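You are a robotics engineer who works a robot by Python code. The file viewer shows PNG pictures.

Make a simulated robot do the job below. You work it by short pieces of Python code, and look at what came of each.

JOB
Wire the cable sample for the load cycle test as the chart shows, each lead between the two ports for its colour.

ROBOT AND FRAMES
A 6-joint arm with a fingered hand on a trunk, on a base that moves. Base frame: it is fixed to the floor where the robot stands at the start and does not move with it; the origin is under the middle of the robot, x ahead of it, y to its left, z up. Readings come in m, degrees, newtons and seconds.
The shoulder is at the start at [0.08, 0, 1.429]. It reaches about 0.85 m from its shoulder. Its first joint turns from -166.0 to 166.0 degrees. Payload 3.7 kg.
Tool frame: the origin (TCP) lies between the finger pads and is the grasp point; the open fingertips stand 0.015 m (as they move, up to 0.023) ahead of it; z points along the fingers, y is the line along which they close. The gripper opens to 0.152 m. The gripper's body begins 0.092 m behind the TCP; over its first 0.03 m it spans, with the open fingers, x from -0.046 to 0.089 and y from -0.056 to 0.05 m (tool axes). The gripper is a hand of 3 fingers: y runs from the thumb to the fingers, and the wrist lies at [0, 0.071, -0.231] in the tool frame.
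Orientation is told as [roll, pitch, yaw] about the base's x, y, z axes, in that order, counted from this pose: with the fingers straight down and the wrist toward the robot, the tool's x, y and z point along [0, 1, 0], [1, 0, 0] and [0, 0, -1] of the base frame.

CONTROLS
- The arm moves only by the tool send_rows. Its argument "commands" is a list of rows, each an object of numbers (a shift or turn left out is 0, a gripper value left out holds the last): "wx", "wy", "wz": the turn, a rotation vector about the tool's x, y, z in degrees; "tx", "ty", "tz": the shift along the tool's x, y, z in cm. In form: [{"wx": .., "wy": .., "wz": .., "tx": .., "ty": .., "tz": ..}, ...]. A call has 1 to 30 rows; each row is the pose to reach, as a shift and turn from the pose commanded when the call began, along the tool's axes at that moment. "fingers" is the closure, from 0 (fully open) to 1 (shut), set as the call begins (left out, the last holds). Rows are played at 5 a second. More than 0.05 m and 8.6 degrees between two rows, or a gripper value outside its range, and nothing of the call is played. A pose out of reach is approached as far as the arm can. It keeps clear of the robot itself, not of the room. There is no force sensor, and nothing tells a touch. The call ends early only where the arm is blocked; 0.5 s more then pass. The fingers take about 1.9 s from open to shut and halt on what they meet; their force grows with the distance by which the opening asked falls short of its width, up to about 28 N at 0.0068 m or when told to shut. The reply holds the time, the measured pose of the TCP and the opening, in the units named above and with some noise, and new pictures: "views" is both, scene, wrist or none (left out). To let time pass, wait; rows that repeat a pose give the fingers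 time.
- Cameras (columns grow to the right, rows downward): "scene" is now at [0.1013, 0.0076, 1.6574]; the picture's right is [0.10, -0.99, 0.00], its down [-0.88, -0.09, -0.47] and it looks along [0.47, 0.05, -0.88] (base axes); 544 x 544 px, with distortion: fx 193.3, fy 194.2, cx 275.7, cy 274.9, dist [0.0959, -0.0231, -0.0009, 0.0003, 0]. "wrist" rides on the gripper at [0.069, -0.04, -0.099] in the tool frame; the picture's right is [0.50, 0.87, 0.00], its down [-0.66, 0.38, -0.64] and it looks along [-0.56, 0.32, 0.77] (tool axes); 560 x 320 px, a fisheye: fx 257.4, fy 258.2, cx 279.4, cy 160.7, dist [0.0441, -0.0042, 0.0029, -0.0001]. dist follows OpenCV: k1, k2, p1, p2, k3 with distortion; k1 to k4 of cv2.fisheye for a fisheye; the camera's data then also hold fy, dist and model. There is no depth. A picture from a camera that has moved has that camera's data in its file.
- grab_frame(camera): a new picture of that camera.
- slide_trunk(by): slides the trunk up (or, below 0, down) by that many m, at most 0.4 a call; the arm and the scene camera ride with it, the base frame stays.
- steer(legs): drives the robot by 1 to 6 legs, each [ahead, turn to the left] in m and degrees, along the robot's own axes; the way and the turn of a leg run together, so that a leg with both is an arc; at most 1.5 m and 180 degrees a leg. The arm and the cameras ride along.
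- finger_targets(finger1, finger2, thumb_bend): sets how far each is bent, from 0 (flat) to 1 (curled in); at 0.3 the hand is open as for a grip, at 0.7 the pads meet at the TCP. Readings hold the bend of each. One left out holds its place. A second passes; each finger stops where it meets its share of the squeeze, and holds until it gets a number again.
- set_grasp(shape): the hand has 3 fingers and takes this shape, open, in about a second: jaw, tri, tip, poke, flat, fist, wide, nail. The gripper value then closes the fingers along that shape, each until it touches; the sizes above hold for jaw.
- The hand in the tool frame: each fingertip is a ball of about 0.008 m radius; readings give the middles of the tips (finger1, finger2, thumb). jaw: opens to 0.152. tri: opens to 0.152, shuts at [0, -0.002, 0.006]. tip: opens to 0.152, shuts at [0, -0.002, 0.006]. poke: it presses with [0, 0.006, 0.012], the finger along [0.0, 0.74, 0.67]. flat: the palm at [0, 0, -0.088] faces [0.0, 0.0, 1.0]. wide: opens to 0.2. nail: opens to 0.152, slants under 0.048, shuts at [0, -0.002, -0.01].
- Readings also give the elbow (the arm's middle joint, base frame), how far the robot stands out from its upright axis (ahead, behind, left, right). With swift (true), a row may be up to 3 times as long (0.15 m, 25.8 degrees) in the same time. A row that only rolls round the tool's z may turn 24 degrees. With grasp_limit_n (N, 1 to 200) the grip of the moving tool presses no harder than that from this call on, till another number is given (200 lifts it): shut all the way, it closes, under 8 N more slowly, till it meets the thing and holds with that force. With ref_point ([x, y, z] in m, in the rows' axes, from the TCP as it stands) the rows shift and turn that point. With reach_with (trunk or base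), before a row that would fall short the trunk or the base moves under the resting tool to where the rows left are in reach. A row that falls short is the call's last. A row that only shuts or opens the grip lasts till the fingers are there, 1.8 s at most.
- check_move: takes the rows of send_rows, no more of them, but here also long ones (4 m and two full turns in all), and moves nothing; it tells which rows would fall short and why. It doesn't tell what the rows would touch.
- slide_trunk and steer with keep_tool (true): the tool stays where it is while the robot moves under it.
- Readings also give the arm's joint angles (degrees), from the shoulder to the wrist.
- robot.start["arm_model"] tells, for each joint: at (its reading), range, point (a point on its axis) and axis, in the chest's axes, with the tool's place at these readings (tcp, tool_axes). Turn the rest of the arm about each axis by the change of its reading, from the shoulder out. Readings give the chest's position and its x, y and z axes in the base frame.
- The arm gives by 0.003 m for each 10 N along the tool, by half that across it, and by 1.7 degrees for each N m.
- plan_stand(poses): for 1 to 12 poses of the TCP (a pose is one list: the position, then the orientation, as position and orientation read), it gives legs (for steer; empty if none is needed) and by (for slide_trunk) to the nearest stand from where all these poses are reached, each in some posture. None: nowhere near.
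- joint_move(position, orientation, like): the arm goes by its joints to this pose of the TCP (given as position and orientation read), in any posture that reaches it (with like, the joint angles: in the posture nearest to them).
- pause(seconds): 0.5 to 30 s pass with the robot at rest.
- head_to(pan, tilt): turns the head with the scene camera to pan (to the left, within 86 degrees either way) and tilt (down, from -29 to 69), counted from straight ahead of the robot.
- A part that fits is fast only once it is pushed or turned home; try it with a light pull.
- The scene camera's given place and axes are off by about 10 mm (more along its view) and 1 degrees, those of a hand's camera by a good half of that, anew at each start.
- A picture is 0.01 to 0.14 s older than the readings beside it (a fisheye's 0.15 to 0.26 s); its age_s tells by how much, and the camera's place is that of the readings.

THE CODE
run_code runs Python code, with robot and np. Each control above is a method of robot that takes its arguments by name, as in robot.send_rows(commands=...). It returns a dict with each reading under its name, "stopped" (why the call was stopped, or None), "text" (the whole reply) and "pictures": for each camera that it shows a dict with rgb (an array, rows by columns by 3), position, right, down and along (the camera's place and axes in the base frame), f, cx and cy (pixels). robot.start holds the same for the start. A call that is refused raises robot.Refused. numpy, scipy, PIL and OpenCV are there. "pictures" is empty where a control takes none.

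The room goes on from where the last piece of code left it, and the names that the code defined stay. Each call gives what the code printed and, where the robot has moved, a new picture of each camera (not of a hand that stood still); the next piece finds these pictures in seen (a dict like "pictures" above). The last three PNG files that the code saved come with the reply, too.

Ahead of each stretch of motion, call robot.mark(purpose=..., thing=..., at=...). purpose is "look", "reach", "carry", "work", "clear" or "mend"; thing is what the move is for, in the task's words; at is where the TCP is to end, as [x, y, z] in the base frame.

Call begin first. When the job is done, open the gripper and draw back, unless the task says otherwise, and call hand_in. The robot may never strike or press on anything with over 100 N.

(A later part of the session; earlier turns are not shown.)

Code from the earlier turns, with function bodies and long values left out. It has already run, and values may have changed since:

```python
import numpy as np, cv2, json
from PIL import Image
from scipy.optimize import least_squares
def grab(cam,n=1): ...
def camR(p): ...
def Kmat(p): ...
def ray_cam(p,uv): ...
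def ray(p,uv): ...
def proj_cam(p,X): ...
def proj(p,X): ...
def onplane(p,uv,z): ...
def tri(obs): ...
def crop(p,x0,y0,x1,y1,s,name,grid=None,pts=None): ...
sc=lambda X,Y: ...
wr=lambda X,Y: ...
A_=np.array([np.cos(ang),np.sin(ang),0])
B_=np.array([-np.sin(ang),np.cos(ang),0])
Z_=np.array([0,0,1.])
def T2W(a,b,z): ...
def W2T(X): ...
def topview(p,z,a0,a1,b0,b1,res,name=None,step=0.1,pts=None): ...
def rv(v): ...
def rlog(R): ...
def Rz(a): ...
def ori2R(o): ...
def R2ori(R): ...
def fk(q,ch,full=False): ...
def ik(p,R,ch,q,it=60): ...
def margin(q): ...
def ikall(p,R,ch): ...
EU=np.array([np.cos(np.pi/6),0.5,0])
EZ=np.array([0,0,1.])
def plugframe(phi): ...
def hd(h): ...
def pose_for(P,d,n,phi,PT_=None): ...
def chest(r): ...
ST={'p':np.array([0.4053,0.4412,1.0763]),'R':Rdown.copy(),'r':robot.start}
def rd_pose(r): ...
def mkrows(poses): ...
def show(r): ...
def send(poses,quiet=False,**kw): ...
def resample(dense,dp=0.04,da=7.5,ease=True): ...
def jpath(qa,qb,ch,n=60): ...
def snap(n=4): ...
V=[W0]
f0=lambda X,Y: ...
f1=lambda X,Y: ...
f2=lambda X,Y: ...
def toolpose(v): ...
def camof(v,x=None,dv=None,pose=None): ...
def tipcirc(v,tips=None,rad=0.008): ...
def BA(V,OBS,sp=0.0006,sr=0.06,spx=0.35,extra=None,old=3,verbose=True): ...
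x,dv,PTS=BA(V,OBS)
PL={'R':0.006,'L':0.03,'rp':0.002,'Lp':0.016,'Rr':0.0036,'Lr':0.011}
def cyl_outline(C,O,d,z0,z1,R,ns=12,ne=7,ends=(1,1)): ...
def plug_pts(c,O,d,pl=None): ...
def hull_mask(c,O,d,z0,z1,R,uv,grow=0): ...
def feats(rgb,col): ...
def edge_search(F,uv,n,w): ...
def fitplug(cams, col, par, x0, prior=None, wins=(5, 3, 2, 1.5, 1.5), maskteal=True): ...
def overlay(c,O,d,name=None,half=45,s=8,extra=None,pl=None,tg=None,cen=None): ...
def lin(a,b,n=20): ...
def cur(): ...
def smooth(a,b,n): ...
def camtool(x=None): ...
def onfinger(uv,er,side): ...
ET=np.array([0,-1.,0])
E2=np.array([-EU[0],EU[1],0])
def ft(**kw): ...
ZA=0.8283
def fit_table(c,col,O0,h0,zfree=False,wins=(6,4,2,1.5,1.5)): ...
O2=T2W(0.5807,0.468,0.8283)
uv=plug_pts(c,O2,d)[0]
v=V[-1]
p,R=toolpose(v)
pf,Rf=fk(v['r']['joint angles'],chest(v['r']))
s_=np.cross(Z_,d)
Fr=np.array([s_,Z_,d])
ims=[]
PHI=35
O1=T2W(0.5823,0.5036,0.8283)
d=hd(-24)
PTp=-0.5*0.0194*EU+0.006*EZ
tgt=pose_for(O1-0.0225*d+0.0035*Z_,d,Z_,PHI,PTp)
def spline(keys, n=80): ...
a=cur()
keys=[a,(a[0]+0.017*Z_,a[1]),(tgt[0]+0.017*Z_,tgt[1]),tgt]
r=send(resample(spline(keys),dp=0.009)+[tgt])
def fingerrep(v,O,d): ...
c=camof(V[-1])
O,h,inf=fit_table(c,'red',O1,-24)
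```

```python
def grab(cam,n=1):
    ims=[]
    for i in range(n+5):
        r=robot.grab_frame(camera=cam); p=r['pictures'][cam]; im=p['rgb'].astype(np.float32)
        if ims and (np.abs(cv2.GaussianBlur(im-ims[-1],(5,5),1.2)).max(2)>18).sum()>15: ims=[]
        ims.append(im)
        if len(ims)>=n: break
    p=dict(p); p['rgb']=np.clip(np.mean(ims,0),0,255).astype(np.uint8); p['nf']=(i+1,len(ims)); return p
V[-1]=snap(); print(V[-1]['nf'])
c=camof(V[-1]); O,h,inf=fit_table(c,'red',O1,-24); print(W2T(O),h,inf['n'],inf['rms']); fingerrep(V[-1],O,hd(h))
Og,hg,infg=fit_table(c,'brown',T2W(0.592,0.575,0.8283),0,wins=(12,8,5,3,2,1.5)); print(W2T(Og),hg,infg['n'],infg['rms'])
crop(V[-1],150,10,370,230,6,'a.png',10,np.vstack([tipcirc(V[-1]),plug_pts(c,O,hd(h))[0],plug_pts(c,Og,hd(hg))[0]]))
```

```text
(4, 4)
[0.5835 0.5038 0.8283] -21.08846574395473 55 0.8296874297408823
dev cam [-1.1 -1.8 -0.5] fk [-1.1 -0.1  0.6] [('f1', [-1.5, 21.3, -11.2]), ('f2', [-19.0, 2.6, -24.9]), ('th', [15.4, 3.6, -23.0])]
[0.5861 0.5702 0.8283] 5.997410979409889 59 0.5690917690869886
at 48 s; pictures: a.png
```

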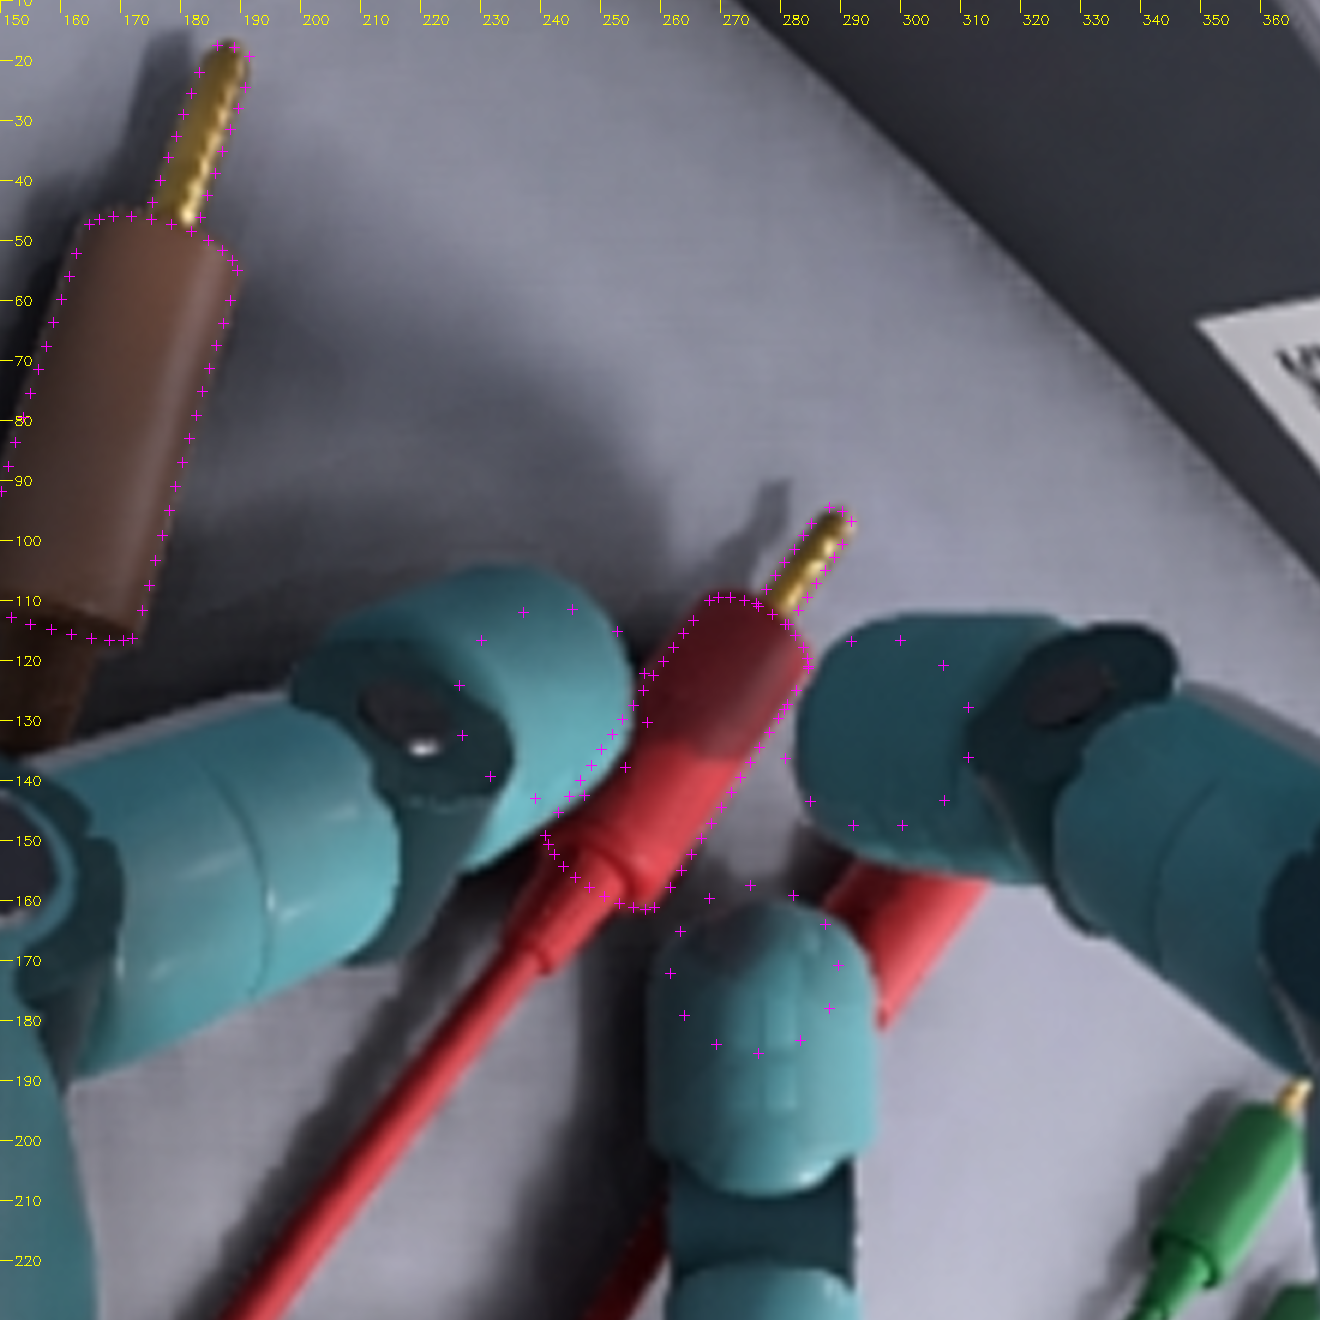

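```python
def fitplug(cams,col,par,x0,prior=None,wins=(5,3,2,1.5,1.5),maskteal=True):
    x=np.array(x0,float); Fs=[]
    for c in cams:
        F,G,teal=feats(c['rgb'],col); teal=cv2.morphologyEx(teal.astype(np.uint8),cv2.MORPH_OPEN,np.ones((3,3),np.uint8))
        if not maskteal: teal[:]=0
        if 'occ' in c: teal|=c['occ'].astype(np.uint8)
        Fs.append((F,G,cv2.dilate(teal,cv2.getStructuringElement(cv2.MORPH_ELLIPSE,(7,7)))>0))
    for w in wins:
        O,d,pl=par(x); tg=[]
        for c,(F,G,teal) in zip(cams,Fs):
            uv,n,K=plug_pts(c,O,d,pl); o1,s1=edge_search(F,uv,n,w); o2,s2=edge_search(G,uv,n,w)
            o=np.where(K<3,o1,o2); s=np.where(K<3,s1,s2); ok=(s>0.035)&(uv[:,0]>2)&(uv[:,0]<c['rgb'].shape[1]-3)&(uv[:,1]>2)&(uv[:,1]<c['rgb'].shape[0]-3)&(np.abs(o)<w-0.05)
            ok&=~(hull_mask(c,O,d,-pl['L']-0.03,-pl['L'],pl['Rr'],uv,2)&(K==1)); ok&=~((K==2)&hull_mask(c,O,d,0,pl['Lp'],pl['rp'],uv,2)); ok&=~((K>=3)&hull_mask(c,O,d,-pl['L'],0,pl['R'],uv,2))
            for q in(uv,uv+o[:,None]*n):
                q=np.round(q).astype(int); ok&=~teal[np.clip(q[:,1],0,teal.shape[0]-1),np.clip(q[:,0],0,teal.shape[1]-1)]
            tg.append((uv+o[:,None]*n,n,ok))
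        def res(z):
            O,d,pl=par(z); r=[]
            for c,(e,n,ok) in zip(cams,tg): r.append((((plug_pts(c,O,d,pl)[0]-e)*n).sum(1)[ok])/0.4)
            if prior is not None: r.append(prior(z))
            return np.concatenate(r)
        s=least_squares(res,x,x_scale=0.001,loss=lambda zz:robl(zz,sum(t[2].sum() for t in tg)),max_nfev=15); x=s.x
    nn=sum(t[2].sum() for t in tg); sd=np.sqrt(np.abs(np.diag(np.linalg.pinv(s.jac.T@s.jac))))
    return x,dict(n=int(nn),rms=float(np.median(np.abs(s.fun[:nn]))*0.6),sd=sd,tg=tg)
def robl(z,n,c2=2.25):
    rho=np.array([z.copy(),np.ones_like(z),np.zeros_like(z)]); t=1+z[:n]/c2
    rho[0,:n]=c2*np.log(t); rho[1,:n]=1/t; rho[2,:n]=-1/(c2*t*t); return rho
ims=[]
for col,O0,h0 in(('red',O,-22),('brown',Og,hg)):
  for zf in(False,True):
    Oa,ha,inf=fit_table(c,col,O0,h0,zfree=zf); print(col,W2T(Oa),ha,inf['n'],inf['rms'],inf['sd']*1000)
  ims.append(overlay(c,Oa,hd(ha),tg=inf['tg'][0],s=7,half=55))
Image.fromarray(np.hstack(ims)).save('b.png')
Image.fromarray(np.hstack([crop(v,185,90,305,215,5,None,10) for v in V[-3:]])).save('a.png')
```

```text
red [0.5829 0.5041 0.8283] -21.61535653272444 38 0.4848029587568493 [0.1976 0.1158 0.3302 0.02  ]
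red [0.5822 0.5064 0.8311] -22.064469783616534 39 0.4366359922874301 [0.3708 0.6998 0.3985 0.8001]
brown [0.5863 0.5702 0.8283] 6.069611370346034 57 0.5428625563073134 [0.1169 0.044  0.2083 0.02  ]
brown [0.5851 0.5709 0.831 ] 5.970896684120442 57 0.3654895186684272 [0.1998 0.1106 0.1609 0.4119]
at 48 s; pictures: b.png, a.png
```

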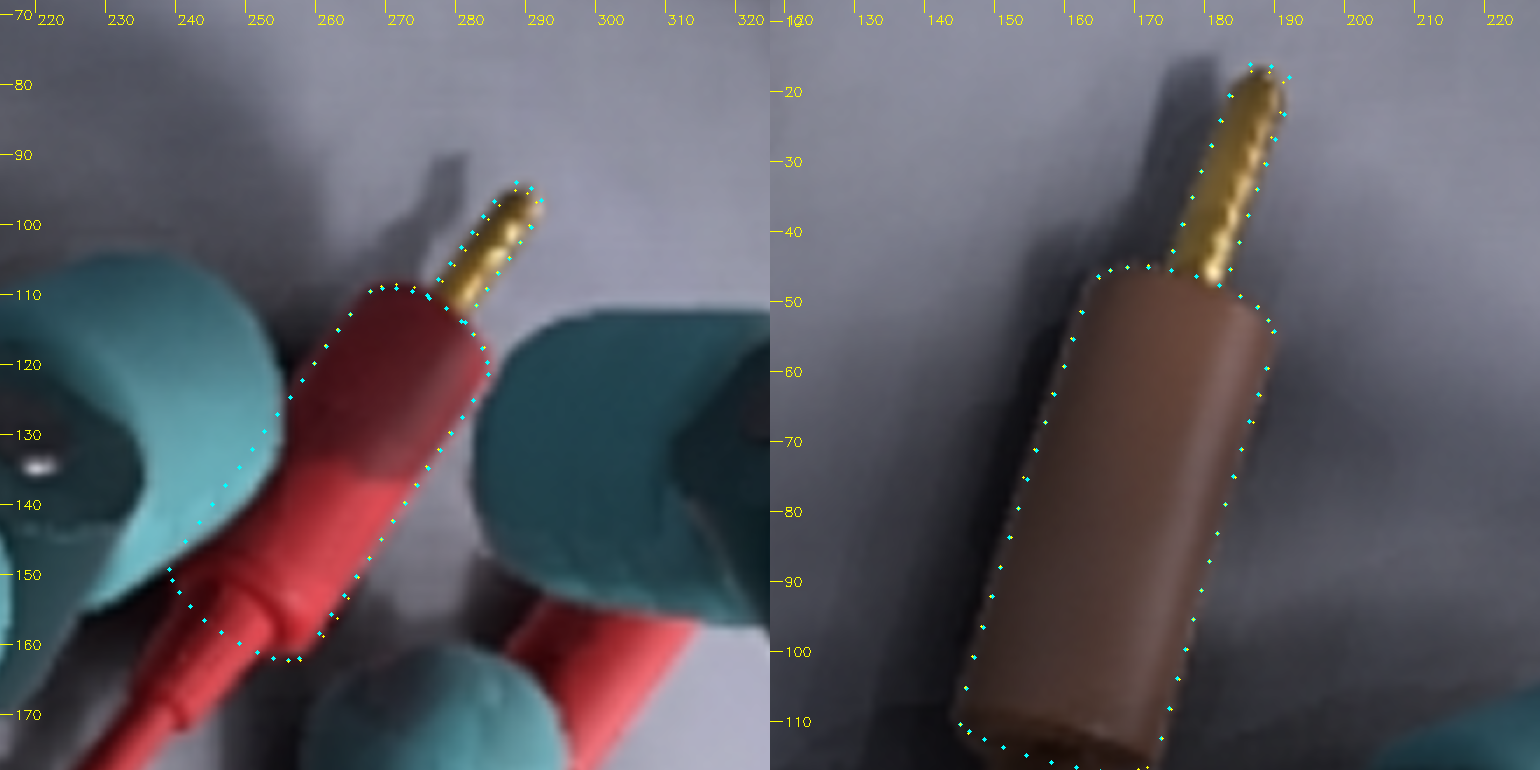

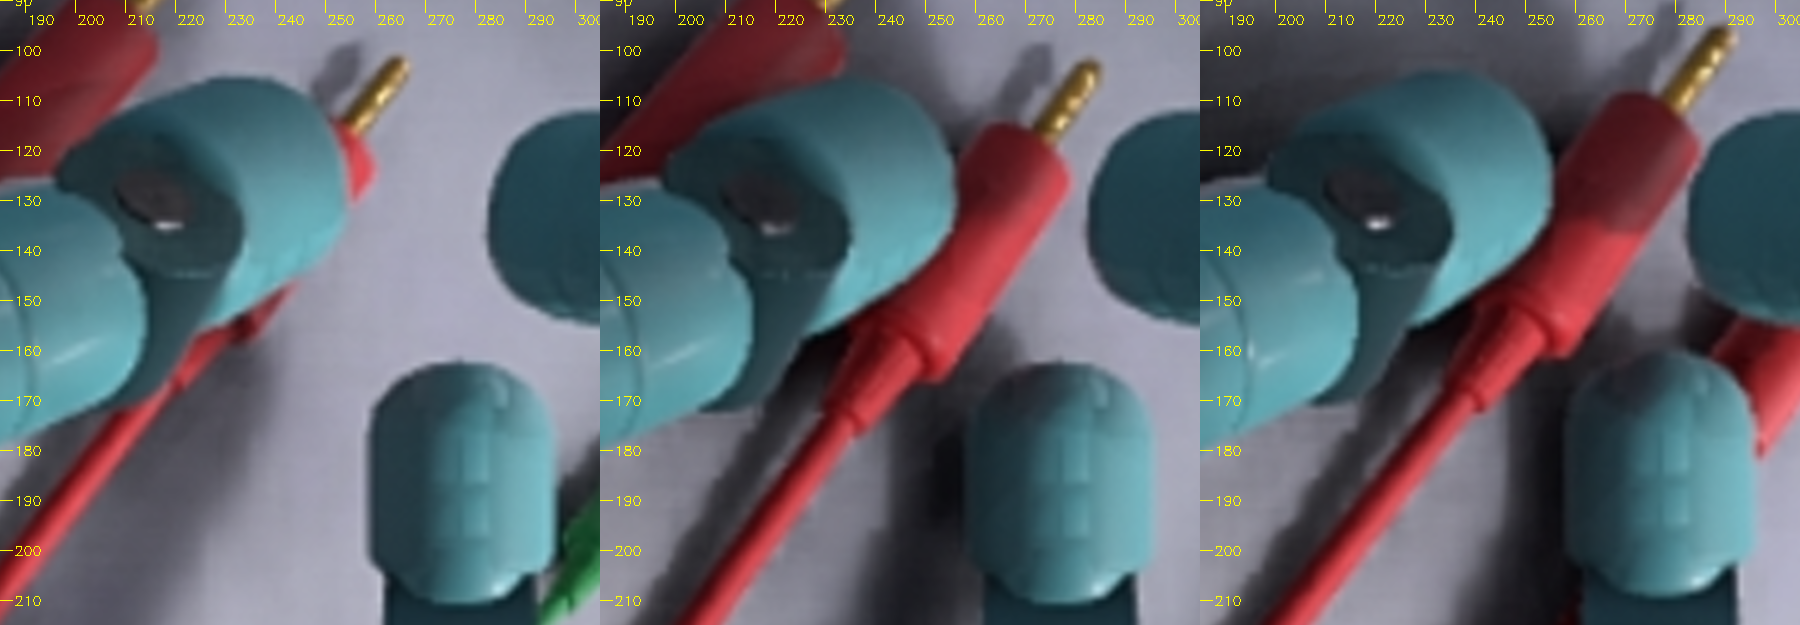

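```python
a=cur(); tgt=(a[0]-0.0015*Z_+0.001*np.cross(Z_,d)+0.001*d,a[1])
robot.mark(purpose='reach',thing='red lead, first plug',at=tgt[0].tolist())
r=send([tgt,tgt]); print(r['fingertips']); V.append(snap()); 
for col,O0,h0 in(('brown',Og,hg),):
    Oa,ha,inf=fit_table(camof(V[-1],pose=V[-1]['cmd']),col,O0,h0); print(col,'in cmd frame',W2T(Oa),ha); Oa,ha,inf=fit_table(camof(V[-2],pose=V[-2]['cmd']),col,O0,h0); print(W2T(Oa),ha)
r=ft(finger2=0.68,thumb_bend=0.68); print(r['fingertips']); V.append(snap())
Image.fromarray(np.hstack([crop(v,205,80,325,205,5,None,10) for v in V[-3:]])).save('a.png')
```

```text
t 48.5 stopped None tcp [0.5622 0.5119 0.8429] err mm [-1.5 -1.1  1.2] rot [ 0.2 -0.2 -0.2] q [-20.0, 5.0, 0.0, 113.7, 5.4, -73.6, 87.8] w 0.0129 bend [0.68, 0.65, 0.64] chz 1.2431
[[0.0113, 0.0056, 0.0059], [-0.0167, 0.0089, 0.0064], [0.0005, -0.0205, 0.0057]]
brown in cmd frame [0.5883 0.5733 0.8283] 6.393937517995232
[0.5872 0.572  0.8283] 6.3373217955739465
t 49.9 stopped None tcp [0.5626 0.5117 0.841 ] err mm [-1.  -1.3 -0.7] rot [ 0.2 -0.2 -0.1] q [-20.0, 5.0, 0.0, 113.6, 5.5, -73.3, 87.7] w 0.0065 bend [0.68, 0.67, 0.68] chz 1.2444
tips r,z [(0.0126, 0.0059), (0.0125, 0.0072), (0.0116, 0.0055)]
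[[0.0113, 0.0056, 0.0059], [-0.0112, 0.0055, 0.0072], [0.0, -0.0116, 0.0055]]
at 50 s; pictures: scene, wrist, a.png
```

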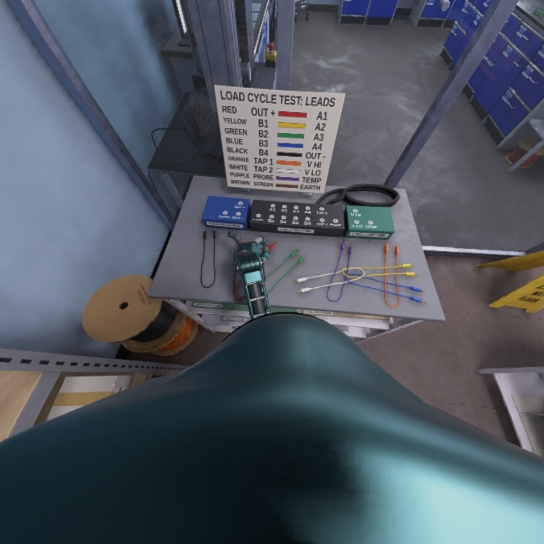

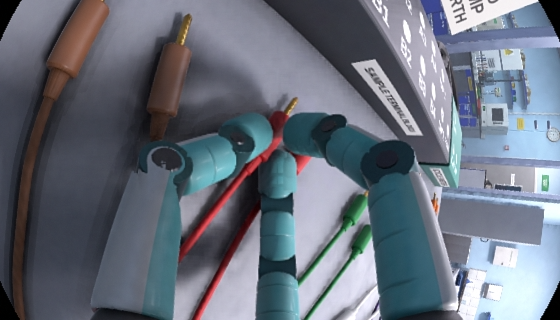

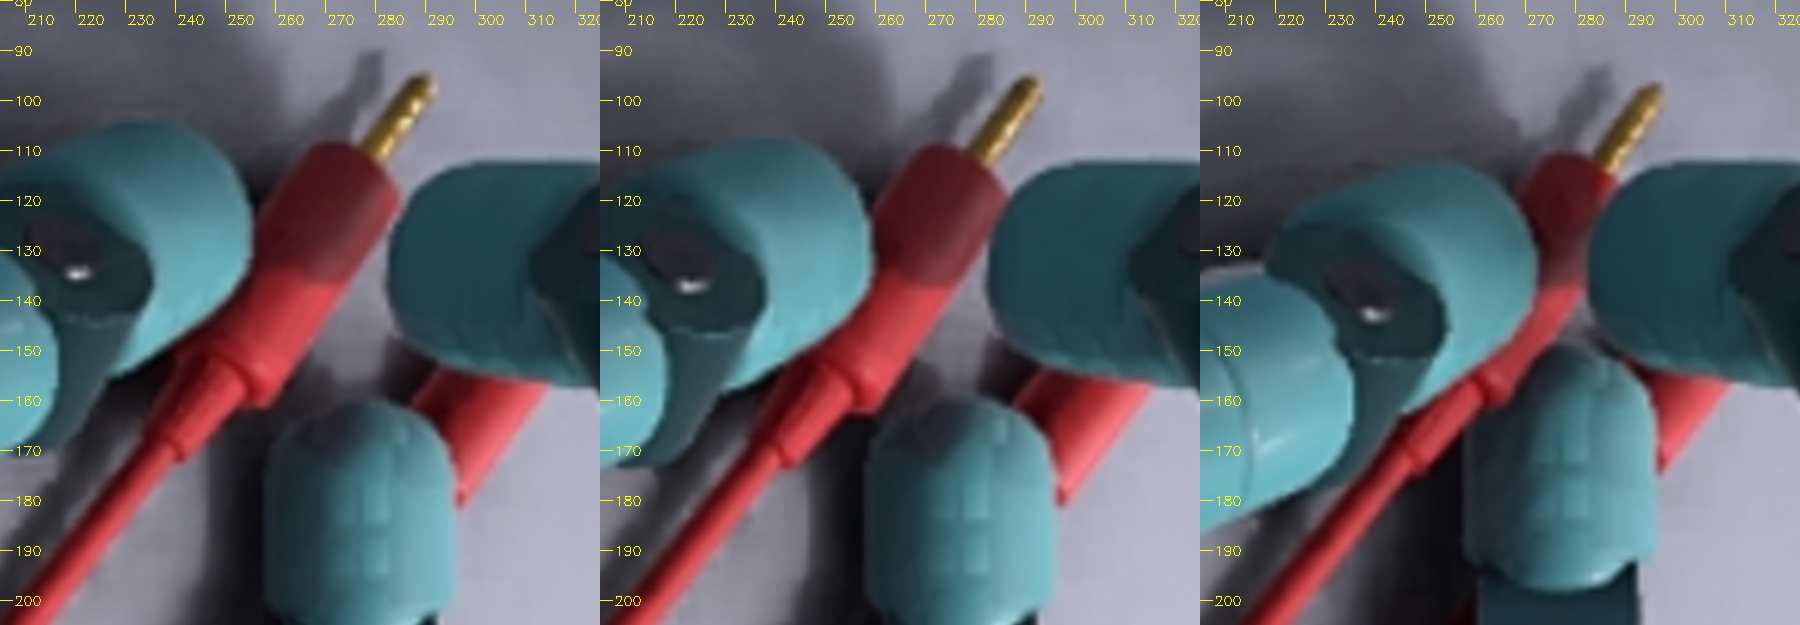

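```python
v=V[-1]; c=camof(v)
for zf in(False,True):
    Oa,ha,inf=fit_table(c,'red',T2W(0.5829,0.5031,0.8283),-22,zfree=zf); print(W2T(Oa),ha,inf['n'],inf['rms'],inf['sd']*1000); fingerrep(v,Oa,hd(ha))
for vv in V[-3:]:
    Oa2,ha2,inf=fit_table(camof(vv),'brown',Og,hg,zfree=True); print('brown',W2T(Oa2),ha2,inf['rms'], 'img',proj(camof(vv),Oa2).round(2))
v8=snap(10)
o=crop(v8,215,85,335,205,12,None,10,np.vstack([tipcirc(v),plug_pts(c,Oa,hd(ha))[0]])); Image.fromarray((255*(o/255.)**0.6).astype(np.uint8)).save('a.png')
S1=grab('scene',8); o=crop(S1,235,225,295,275,16,None,10); Image.fromarray((255*(o/255.)**0.6).astype(np.uint8)).save('b.png')
```

```text
[0.5849 0.5004 0.8283] -22.189734297062856 28 0.5322581826098804 [0.2382 0.1602 0.3403 0.02  ]
dev cam [-1.7 -1.5 -0.4] fk [-0.7 -0.9 -0.1] [('f1', [2.0, 19.9, -13.3]), ('f2', [-8.8, 3.1, -23.8]), ('th', [11.6, 5.1, -23.8])]
[0.5866 0.4973 0.825 ] -21.62535776832741 29 0.5079624934488648 [0.4608 0.9249 0.3722 0.9777]
dev cam [-1.7 -1.5 -0.4] fk [-0.7 -0.9 -0.1] [('f1', [4.4, 23.3, -16.0]), ('f2', [-6.2, 6.5, -26.6]), ('th', [14.2, 8.4, -26.5])]
brown [0.5851 0.5709 0.831 ] 5.970896684120442 0.3654895186684272 img [[176.94  52.  ]]
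brown [0.5856 0.5725 0.8321] 6.1359506407906546 0.348013832229779 img [[176.57  50.77]]
brown [0.5862 0.5724 0.8313] 7.863984169402656 0.34450067416294194 img [[177.66  49.58]]
at 50 s; pictures: a.png, b.png
```

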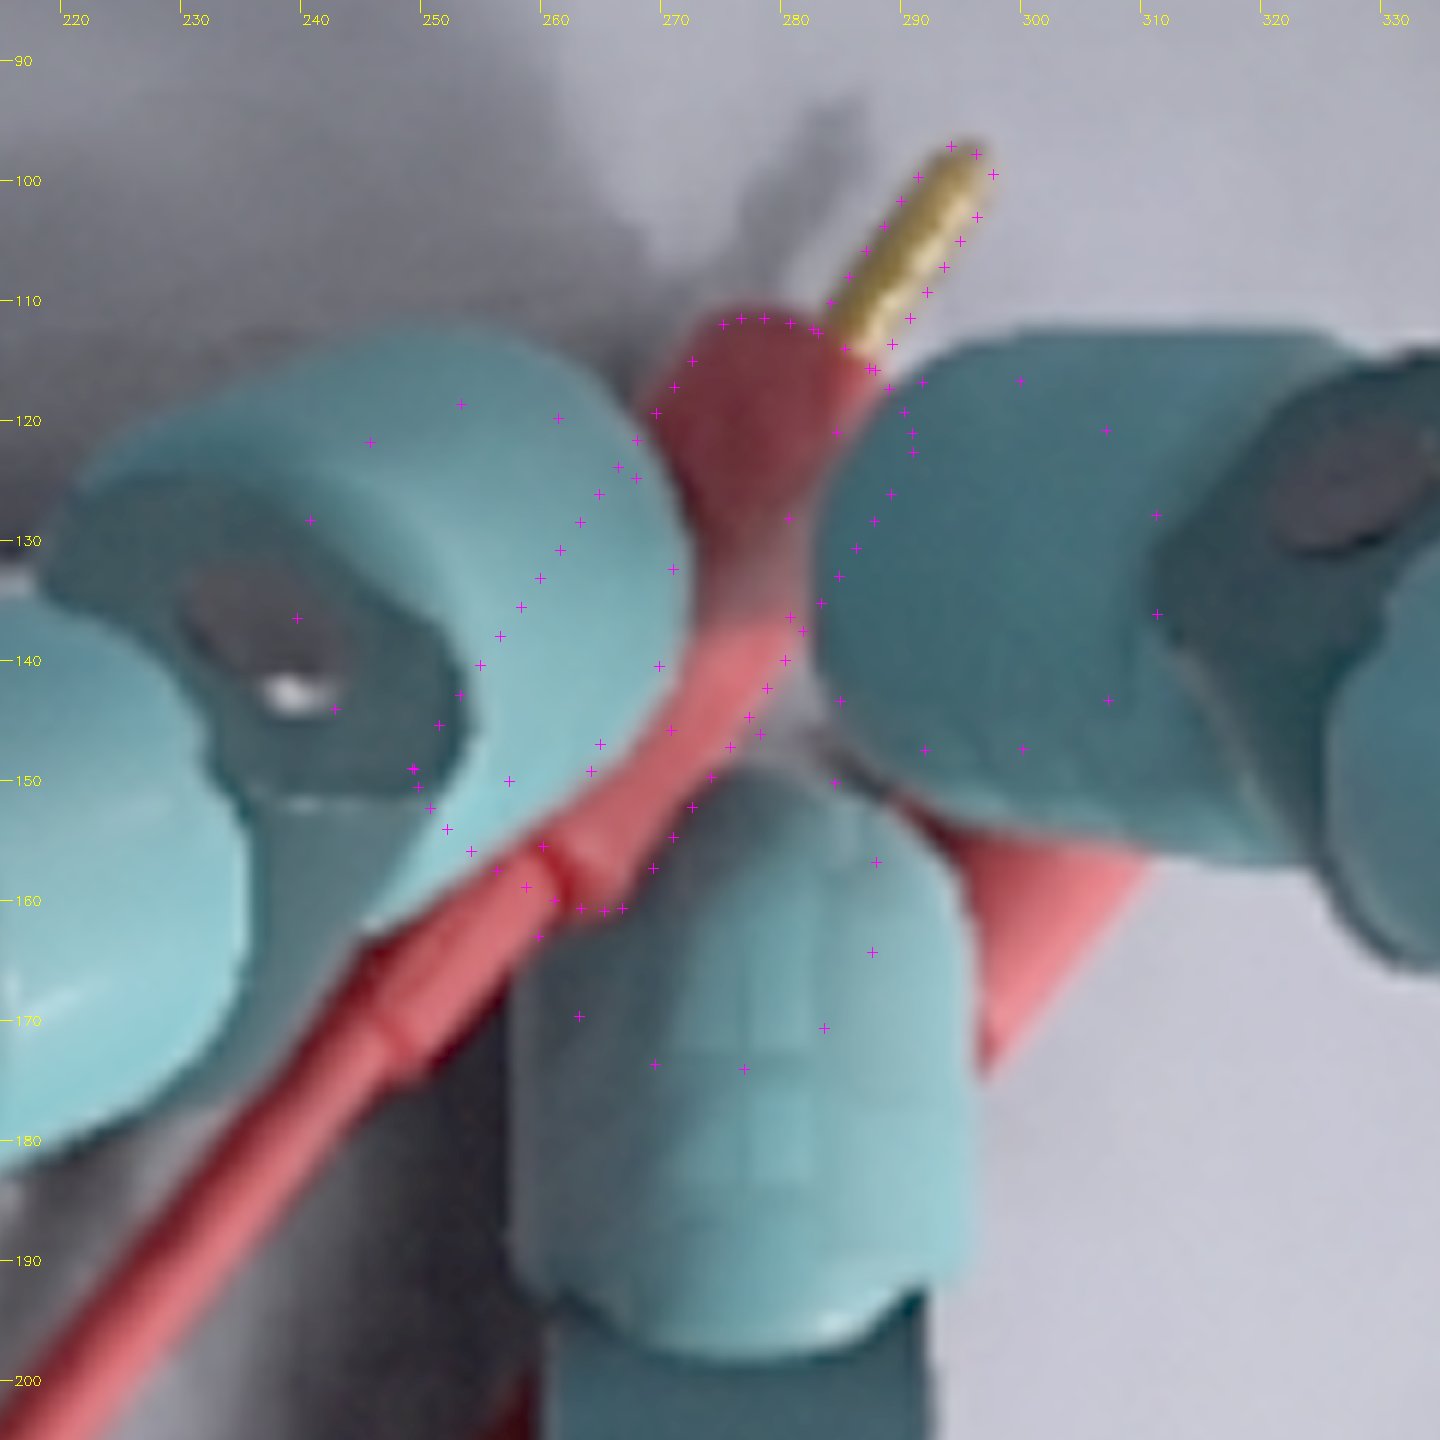

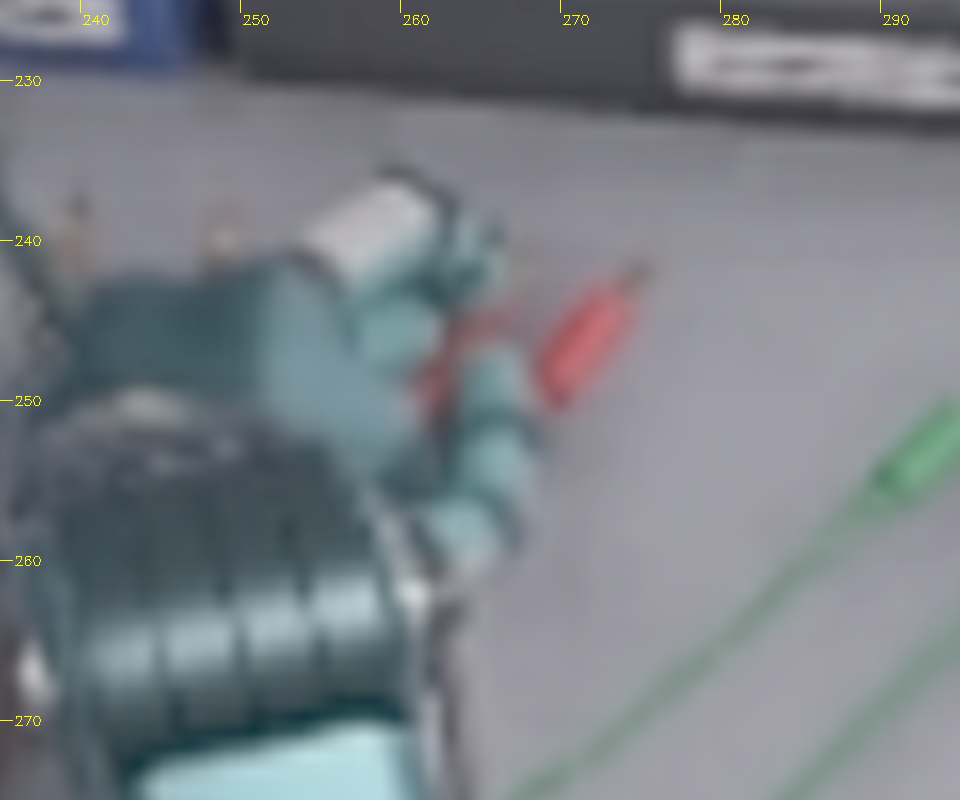

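```python
a=cur(); tgt=(a[0]+0.03*Z_,a[1])
robot.mark(purpose='carry',thing='red lead, first plug',at=tgt[0].tolist())
r=send(smooth(a,tgt,5)+[tgt]); print(r['fingertips']); V.append(snap())
Image.fromarray(np.hstack([crop(v,205,70,335,205,6,None,10) for v in V[-2:]])).save('a.png')
```

```text
t 51.3 stopped None tcp [0.5618 0.5135 0.8705] err mm [-1.8  0.5 -1.2] rot [ 0.2 -0.3 -0.2] q [-20.1, 7.1, 0.0, 117.9, 5.3, -79.6, 88.4] w 0.0061 bend [0.68, 0.67, 0.68] chz 1.2444
[[0.0113, 0.0056, 0.0059], [-0.0112, 0.0055, 0.0072], [0.0, -0.0116, 0.0055]]
at 52 s; pictures: scene, wrist, a.png
```

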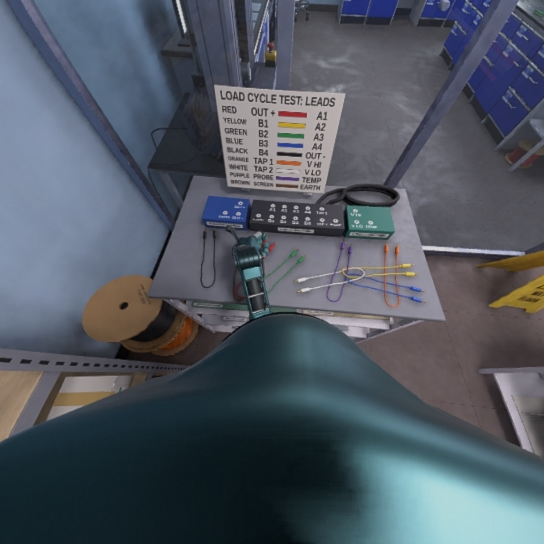

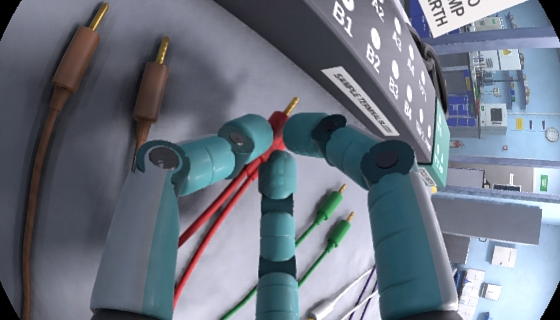

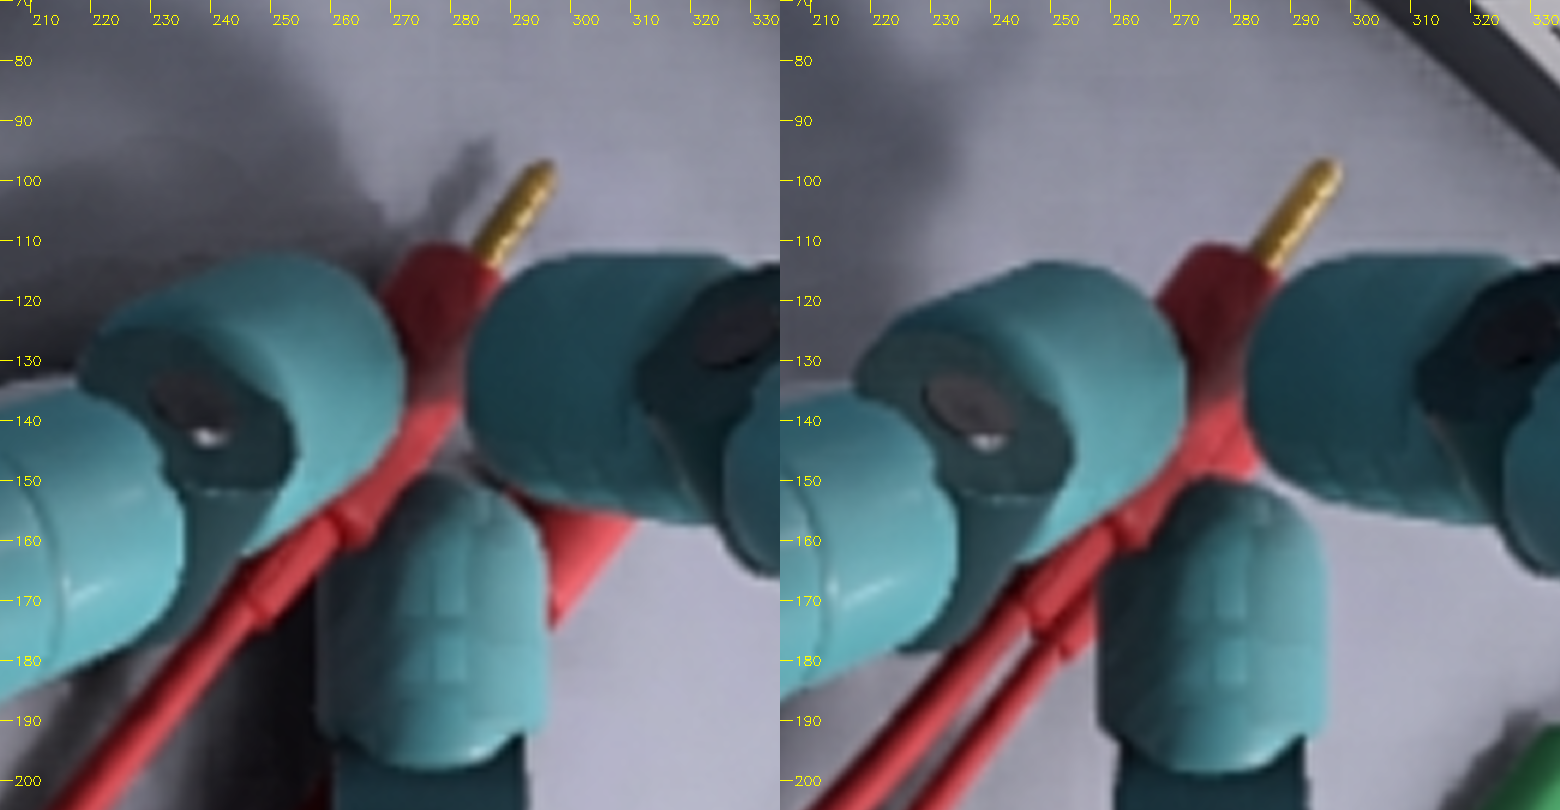

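```python
GRID={'SCREEN':(0,.055),'B1':(0,0),'B2':(0,-.05),'B3':(0,-.10),'B4':(0,-.15),'TAP2':(0,-.21),'PROBE':(0,-.265),'VLO':(0,-.35),'TEMP':(0,-.405),'A1':(.06,0),'A2':(.06,-.05),'A3':(.06,-.10),'A4':(.06,-.15),'TAP1':(.06,-.21),'VHI':(.06,-.35),'OUT-':(0,.14),'EARTH':(0,.195),'OUT+':(.06,.14)}
def gridpts(g,names): return np.array([T2W(g[0],g[1],g[3])+GRID[k][0]*hd(g[2])+GRID[k][1]*hd(g[2]+90) for k in names])
nm=[k for k in GRID if k in PTS]; s=least_squares(lambda g:(gridpts(g,nm)-np.array([PTS[k] for k in nm])).ravel(),[0.69,0.49,0,0.876]); G=s.x; print(G,np.abs(s.fun).max())
PORT=dict(zip(GRID,gridpts(G,list(GRID)))); ZB=G[3]; ZT=ZA-0.006
# scene camera correction from the ports
def ringfind(c,X,search=0.008,res=0.0004,rad=0.0092,full=False):
    n=int((search+rad+0.004)/res); g=np.arange(-n,n+1)*res; Bg,Ag=np.meshgrid(g,g)
    uv=proj(c,X+Ag.reshape(-1,1)*A_+Bg.reshape(-1,1)*B_); gray=c['rgb'].astype(np.float32).min(2)
    o=cv2.remap(gray,uv[:,0].reshape(Ag.shape).astype(np.float32),uv[:,1].reshape(Ag.shape).astype(np.float32),cv2.INTER_LINEAR)
    m=int((rad+0.0035)/res); gg=np.arange(-m,m+1)*res; rr=np.hypot(*np.meshgrid(gg,gg)); T=(np.clip((rad-rr)/0.001+0.5,0,1)*np.clip((rr-0.002)/0.001+0.5,0.5,1)).astype(np.float32)
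    cc=cv2.matchTemplate(o,T,cv2.TM_CCOEFF_NORMED,mask=(rr<rad+0.0035).astype(np.float32)); cc=np.nan_to_num(cc,posinf=0,neginf=0); i,j=np.unravel_index(np.argmax(cc),cc.shape); sc_=cc[i,j]
    di=dj=0
    if 0<i<cc.shape[0]-1 and 0<j<cc.shape[1]-1:
        di=0.5*(cc[i-1,j]-cc[i+1,j])/(cc[i-1,j]-2*sc_+cc[i+1,j]-1e-9); dj=0.5*(cc[i,j-1]-cc[i,j+1])/(cc[i,j-1]-2*sc_+cc[i,j+1]-1e-9)
    else: sc_=0
    Y=X+(i+di+m-n)*res*A_+(j+dj+m-n)*res*B_
    return Y,sc_
S1=grab('scene',6)
man={'SCREEN':(258.2,215.1),'B1':(271.3,216),'A1':(272.6,205.1),'B2':(283.2,216.9),'A2':(284,206),'B4':(307.2,218.5),'A4':(307.4,207.7),'TAP1':(321.4,208.4),'TAP2':(321.7,219.6)}
def adjcam(c,x):
    o=dict(c); o['position']=c['position']+x[:3]; o['right'],o['down'],o['along']=(rv(x[3:])@camR(c)).T; return o
def fitcam(c,X,uv,x0=None,st=0.015,sr=1.2,spx=0.3):
    s=least_squares(lambda x:np.r_[((proj(adjcam(c,x),X)-uv)/spx).ravel(),x[:3]/st,x[3:]/np.radians(sr)],np.zeros(6) if x0 is None else x0,x_scale=0.001,loss='soft_l1',f_scale=2); return s.x,s.fun[:2*len(X)]*spx
xs,e=fitcam(S1,np.array([PORT[k] for k in man]),np.array(list(man.values())))
for it in range(2):
    c=adjcam(S1,xs); f={k:ringfind(c,PORT[k]) for k in GRID}; ks=[k for k in GRID if f[k][1]>0.6 and k in PTS]
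    Xp=[PORT[k] for k in ks]; uv=[proj(c,f[k][0])[0] for k in ks]; xs,e=fitcam(S1,np.array(Xp),np.array(uv),xs)
c=adjcam(S1,xs); print(xs,np.abs(e).max())
for k in GRID: Y,sc_=ringfind(c,PORT[k]); print(k,W2T(PORT[k]),(W2T(Y-PORT[k])*1000).round(1),round(sc_,2))
topview(c,ZA,0.3,0.95,-0.12,0.92,0.0008,'a.png',0.05)
```

```text
[0.6927 0.4879 0.6856 0.8764] 0.001202349595238461
[-0.0047  0.0044  0.0188 -0.0109  0.0244 -0.012 ] 0.1521742327414302
SCREEN [0.6921 0.5429 0.8764] [-0.4 -0.1  0. ] 0.91
B1 [0.6927 0.4879 0.8764] [-0.2 -0.1  0. ] 0.9
B2 [0.6933 0.4379 0.8764] [-0.4 -0.1  0. ] 0.91
B3 [0.6939 0.3879 0.8764] [-0.3 -0.1  0. ] 0.9
B4 [0.6945 0.338  0.8764] [ 0.4 -0.3  0. ] 0.87
TAP2 [0.6953 0.278  0.8764] [-0.8 -0.   0. ] 0.88
PROBE [0.6959 0.223  0.8764] [-0.5 -0.1  0. ] 0.88
VLO [0.6969 0.138  0.8764] [-0.6  0.3  0. ] 0.87
TEMP [0.6976 0.083  0.8764] [0.1 0.2 0. ] 0.9
A1 [0.7527 0.4887 0.8764] [0.7 0.  0. ] 0.88
A2 [0.7533 0.4387 0.8764] [0.4 0.3 0. ] 0.89
A3 [0.7539 0.3887 0.8764] [-0.1  0.   0. ] 0.9
A4 [0.7545 0.3387 0.8764] [ 0.2 -0.3  0. ] 0.89
TAP1 [0.7553 0.2787 0.8764] [ 0.7 -0.1  0. ] 0.87
VHI [0.7569 0.1387 0.8764] [0.8 0.3 0. ] 0.88
OUT- [0.6911 0.6279 0.8764] [ 0.  -0.5  0. ] 0.88
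EARTH [0.6904 0.6829 0.8764] [-0.3 -0.6  0. ] 0.89
OUT+ [0.7511 0.6286 0.8764] [-0.4 -0.1  0. ] 0.9
at 52 s; pictures: a.png
```

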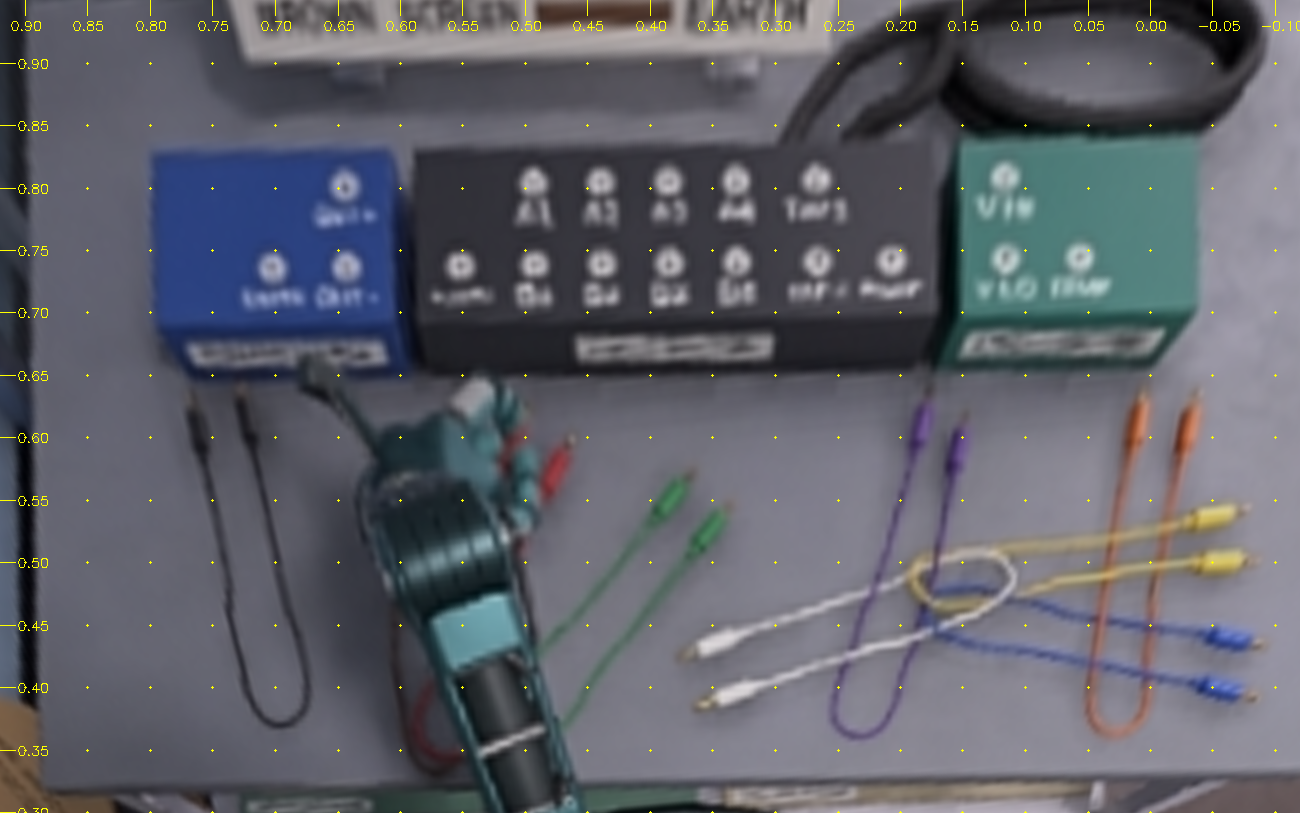

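```python
def plug_pts(c,O,d,pl=None):
    pl=pl or PL; C=c['position']
    Pb,Tb,Kb=cyl_outline(C,O,d,-pl['L'],0,pl['R'],14,11); Pp,Tp,Kp=cyl_outline(C,O,d,0.001,pl['Lp']-0.003,pl['rp'],8,3,(0,0))
    rt=0.0016; X=O+(pl['Lp']-rt)*d; w=X-C; w/=np.linalg.norm(w); e1=d-w*(w@d); e1/=np.linalg.norm(e1); e2=np.cross(w,e1); th=np.radians([-45,-20,0,20,45])
    Pt=X+rt*(np.outer(np.cos(th),e1)+np.outer(np.sin(th),e2)); Tt=-np.outer(np.sin(th),e1)+np.outer(np.cos(th),e2)
    P=np.vstack([Pb,Pp,Pt]); T=np.vstack([Tb,Tp,Tt]); K=np.r_[Kb,Kp+3,[5]*5]
    uv=proj(c,P); tv=proj(c,P+1e-4*T)-uv; n=np.c_[tv[:,1],-tv[:,0]]; n/=np.linalg.norm(n,axis=1)[:,None]
    cen=np.where((K<3)[:,None],proj(c,O-pl['L']/2*d),proj(c,O+pl['Lp']/2*d)); n*=np.sign(((uv-cen)*n).sum(1))[:,None]
    return uv,n,K
ims=[]
for col,O0,h0,vs in(('red',T2W(0.5807,0.468,0.8283),-25.9,(4,5,8)),('red',T2W(0.5821,0.504,0.8278),-23.8,(4,5,7)),('brown',T2W(0.586,0.572,0.829),6,(5,7,8,9,12)),('green',T2W(0.5601,0.3771,0.8291),-39.5,(4,5,7,8,9))):
    cams=[camof(V[i],dv=dv[i] if i<6 else None) for i in vs]; nv=len(vs)
    par=lambda x:(x[:3],hd(x[3]*1000)*np.cos(np.radians(x[4]*1000))+Z_*np.sin(np.radians(x[4]*1000)),dict(PL,R=x[5],L=x[6],Lp=x[7],rp=x[8]))
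    for cc,i in zip(cams,vs):
        x,inf=fitplug([cc],col,par,np.r_[O0,h0/1000,0,0.006,0.028,0.018,0.002],prior=lambda x:np.array([(x[2]-0.8285)/1e-5,x[4]/1e-5])); O,dd,pl=par(x)
        print(col,i,W2T(O),x[3:]*1000,inf['n'],round(inf['rms'],2))
```

```text
red 4 [0.5807 0.4681 0.8285] [-25.3691  -0.       6.1044  27.3146  18.6189   1.712 ] 53 0.09
red 5 [0.5805 0.4682 0.8285] [-25.7928  -0.       6.1276  27.9086  18.5735   1.8242] 53 0.05
red 8 [0.5809 0.4683 0.8285] [-25.0767  -0.       6.1414  28.9759  18.3924   1.5483] 43 0.26
red 4 [0.5819 0.5043 0.8285] [-23.2284  -0.       6.142   27.7925  18.4502   1.8358] 53 0.07
red 5 [0.5817 0.5044 0.8285] [-23.6808  -0.       6.1205  28.1965  18.3182   1.7975] 55 0.05
numpy/_core/fromnumeric.py:3860: RuntimeWarning: Mean of empty slice.
  return _methods._mean(a, axis=axis, dtype=dtype,
numpy/_core/_methods.py:144: RuntimeWarning: invalid value encountered in scalar divide
  ret = ret.dtype.type(ret / rcount)
red 7 [ 0.0941 -0.2952  0.8285] [ -29.1811   -0.     -202.8199  486.9175  365.446    48.4893] 0 nan
brown 5 [1.2909 0.8344 0.8285] [-554.6377   -0.       97.7457   49.5311 -302.3551  150.8646] 0 nan
brown 7 [0.5867 0.5718 0.8285] [     4.8967     -0.          5.6074 -10235.0064     17.8438      1.7713] 0 nan
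brown 8 [0.5862 0.5721 0.8285] [    5.6699    -0.         6.1578    28.9997 -1147.746      1.0655] 43 0.07
brown 9 [ 0.5523 -0.641   0.8285] [ 96.3345   0.0001 -91.1393 141.4685 -72.4916  46.2257] 16 0.1
brown 12 [1.3152 0.7062 0.8285] [  42.9491   -0.       35.9047 -476.1953 -721.3985    1.6689] 0 nan
green 4 [0.6734 0.3073 0.8285] [ -39.5455   -0.        2.597  -978.3263   23.8524    2.1644] 10 1.48
green 5 [0.5602 0.3762 0.8285] [-38.6059  -0.       5.9489  26.377   18.9388   1.9421] 49 0.05
green 7 [0.349  0.5373 0.8285] [ 511.7424    0.      -20.5839 -886.8541  251.8165    2.0969] 0 nan
green 8 [0.5601 0.3752 0.8285] [ -42.0807   -0.        6.0462   27.8113 1083.626    -0.1841] 46 0.36
green 9 [-0.0564 -0.2848  0.8285] [ 122.7853   -0.     -528.3761  -25.7788   17.9909  -58.4872] 0 nan
at 52 s; pictures: none, as the robot has not moved
```

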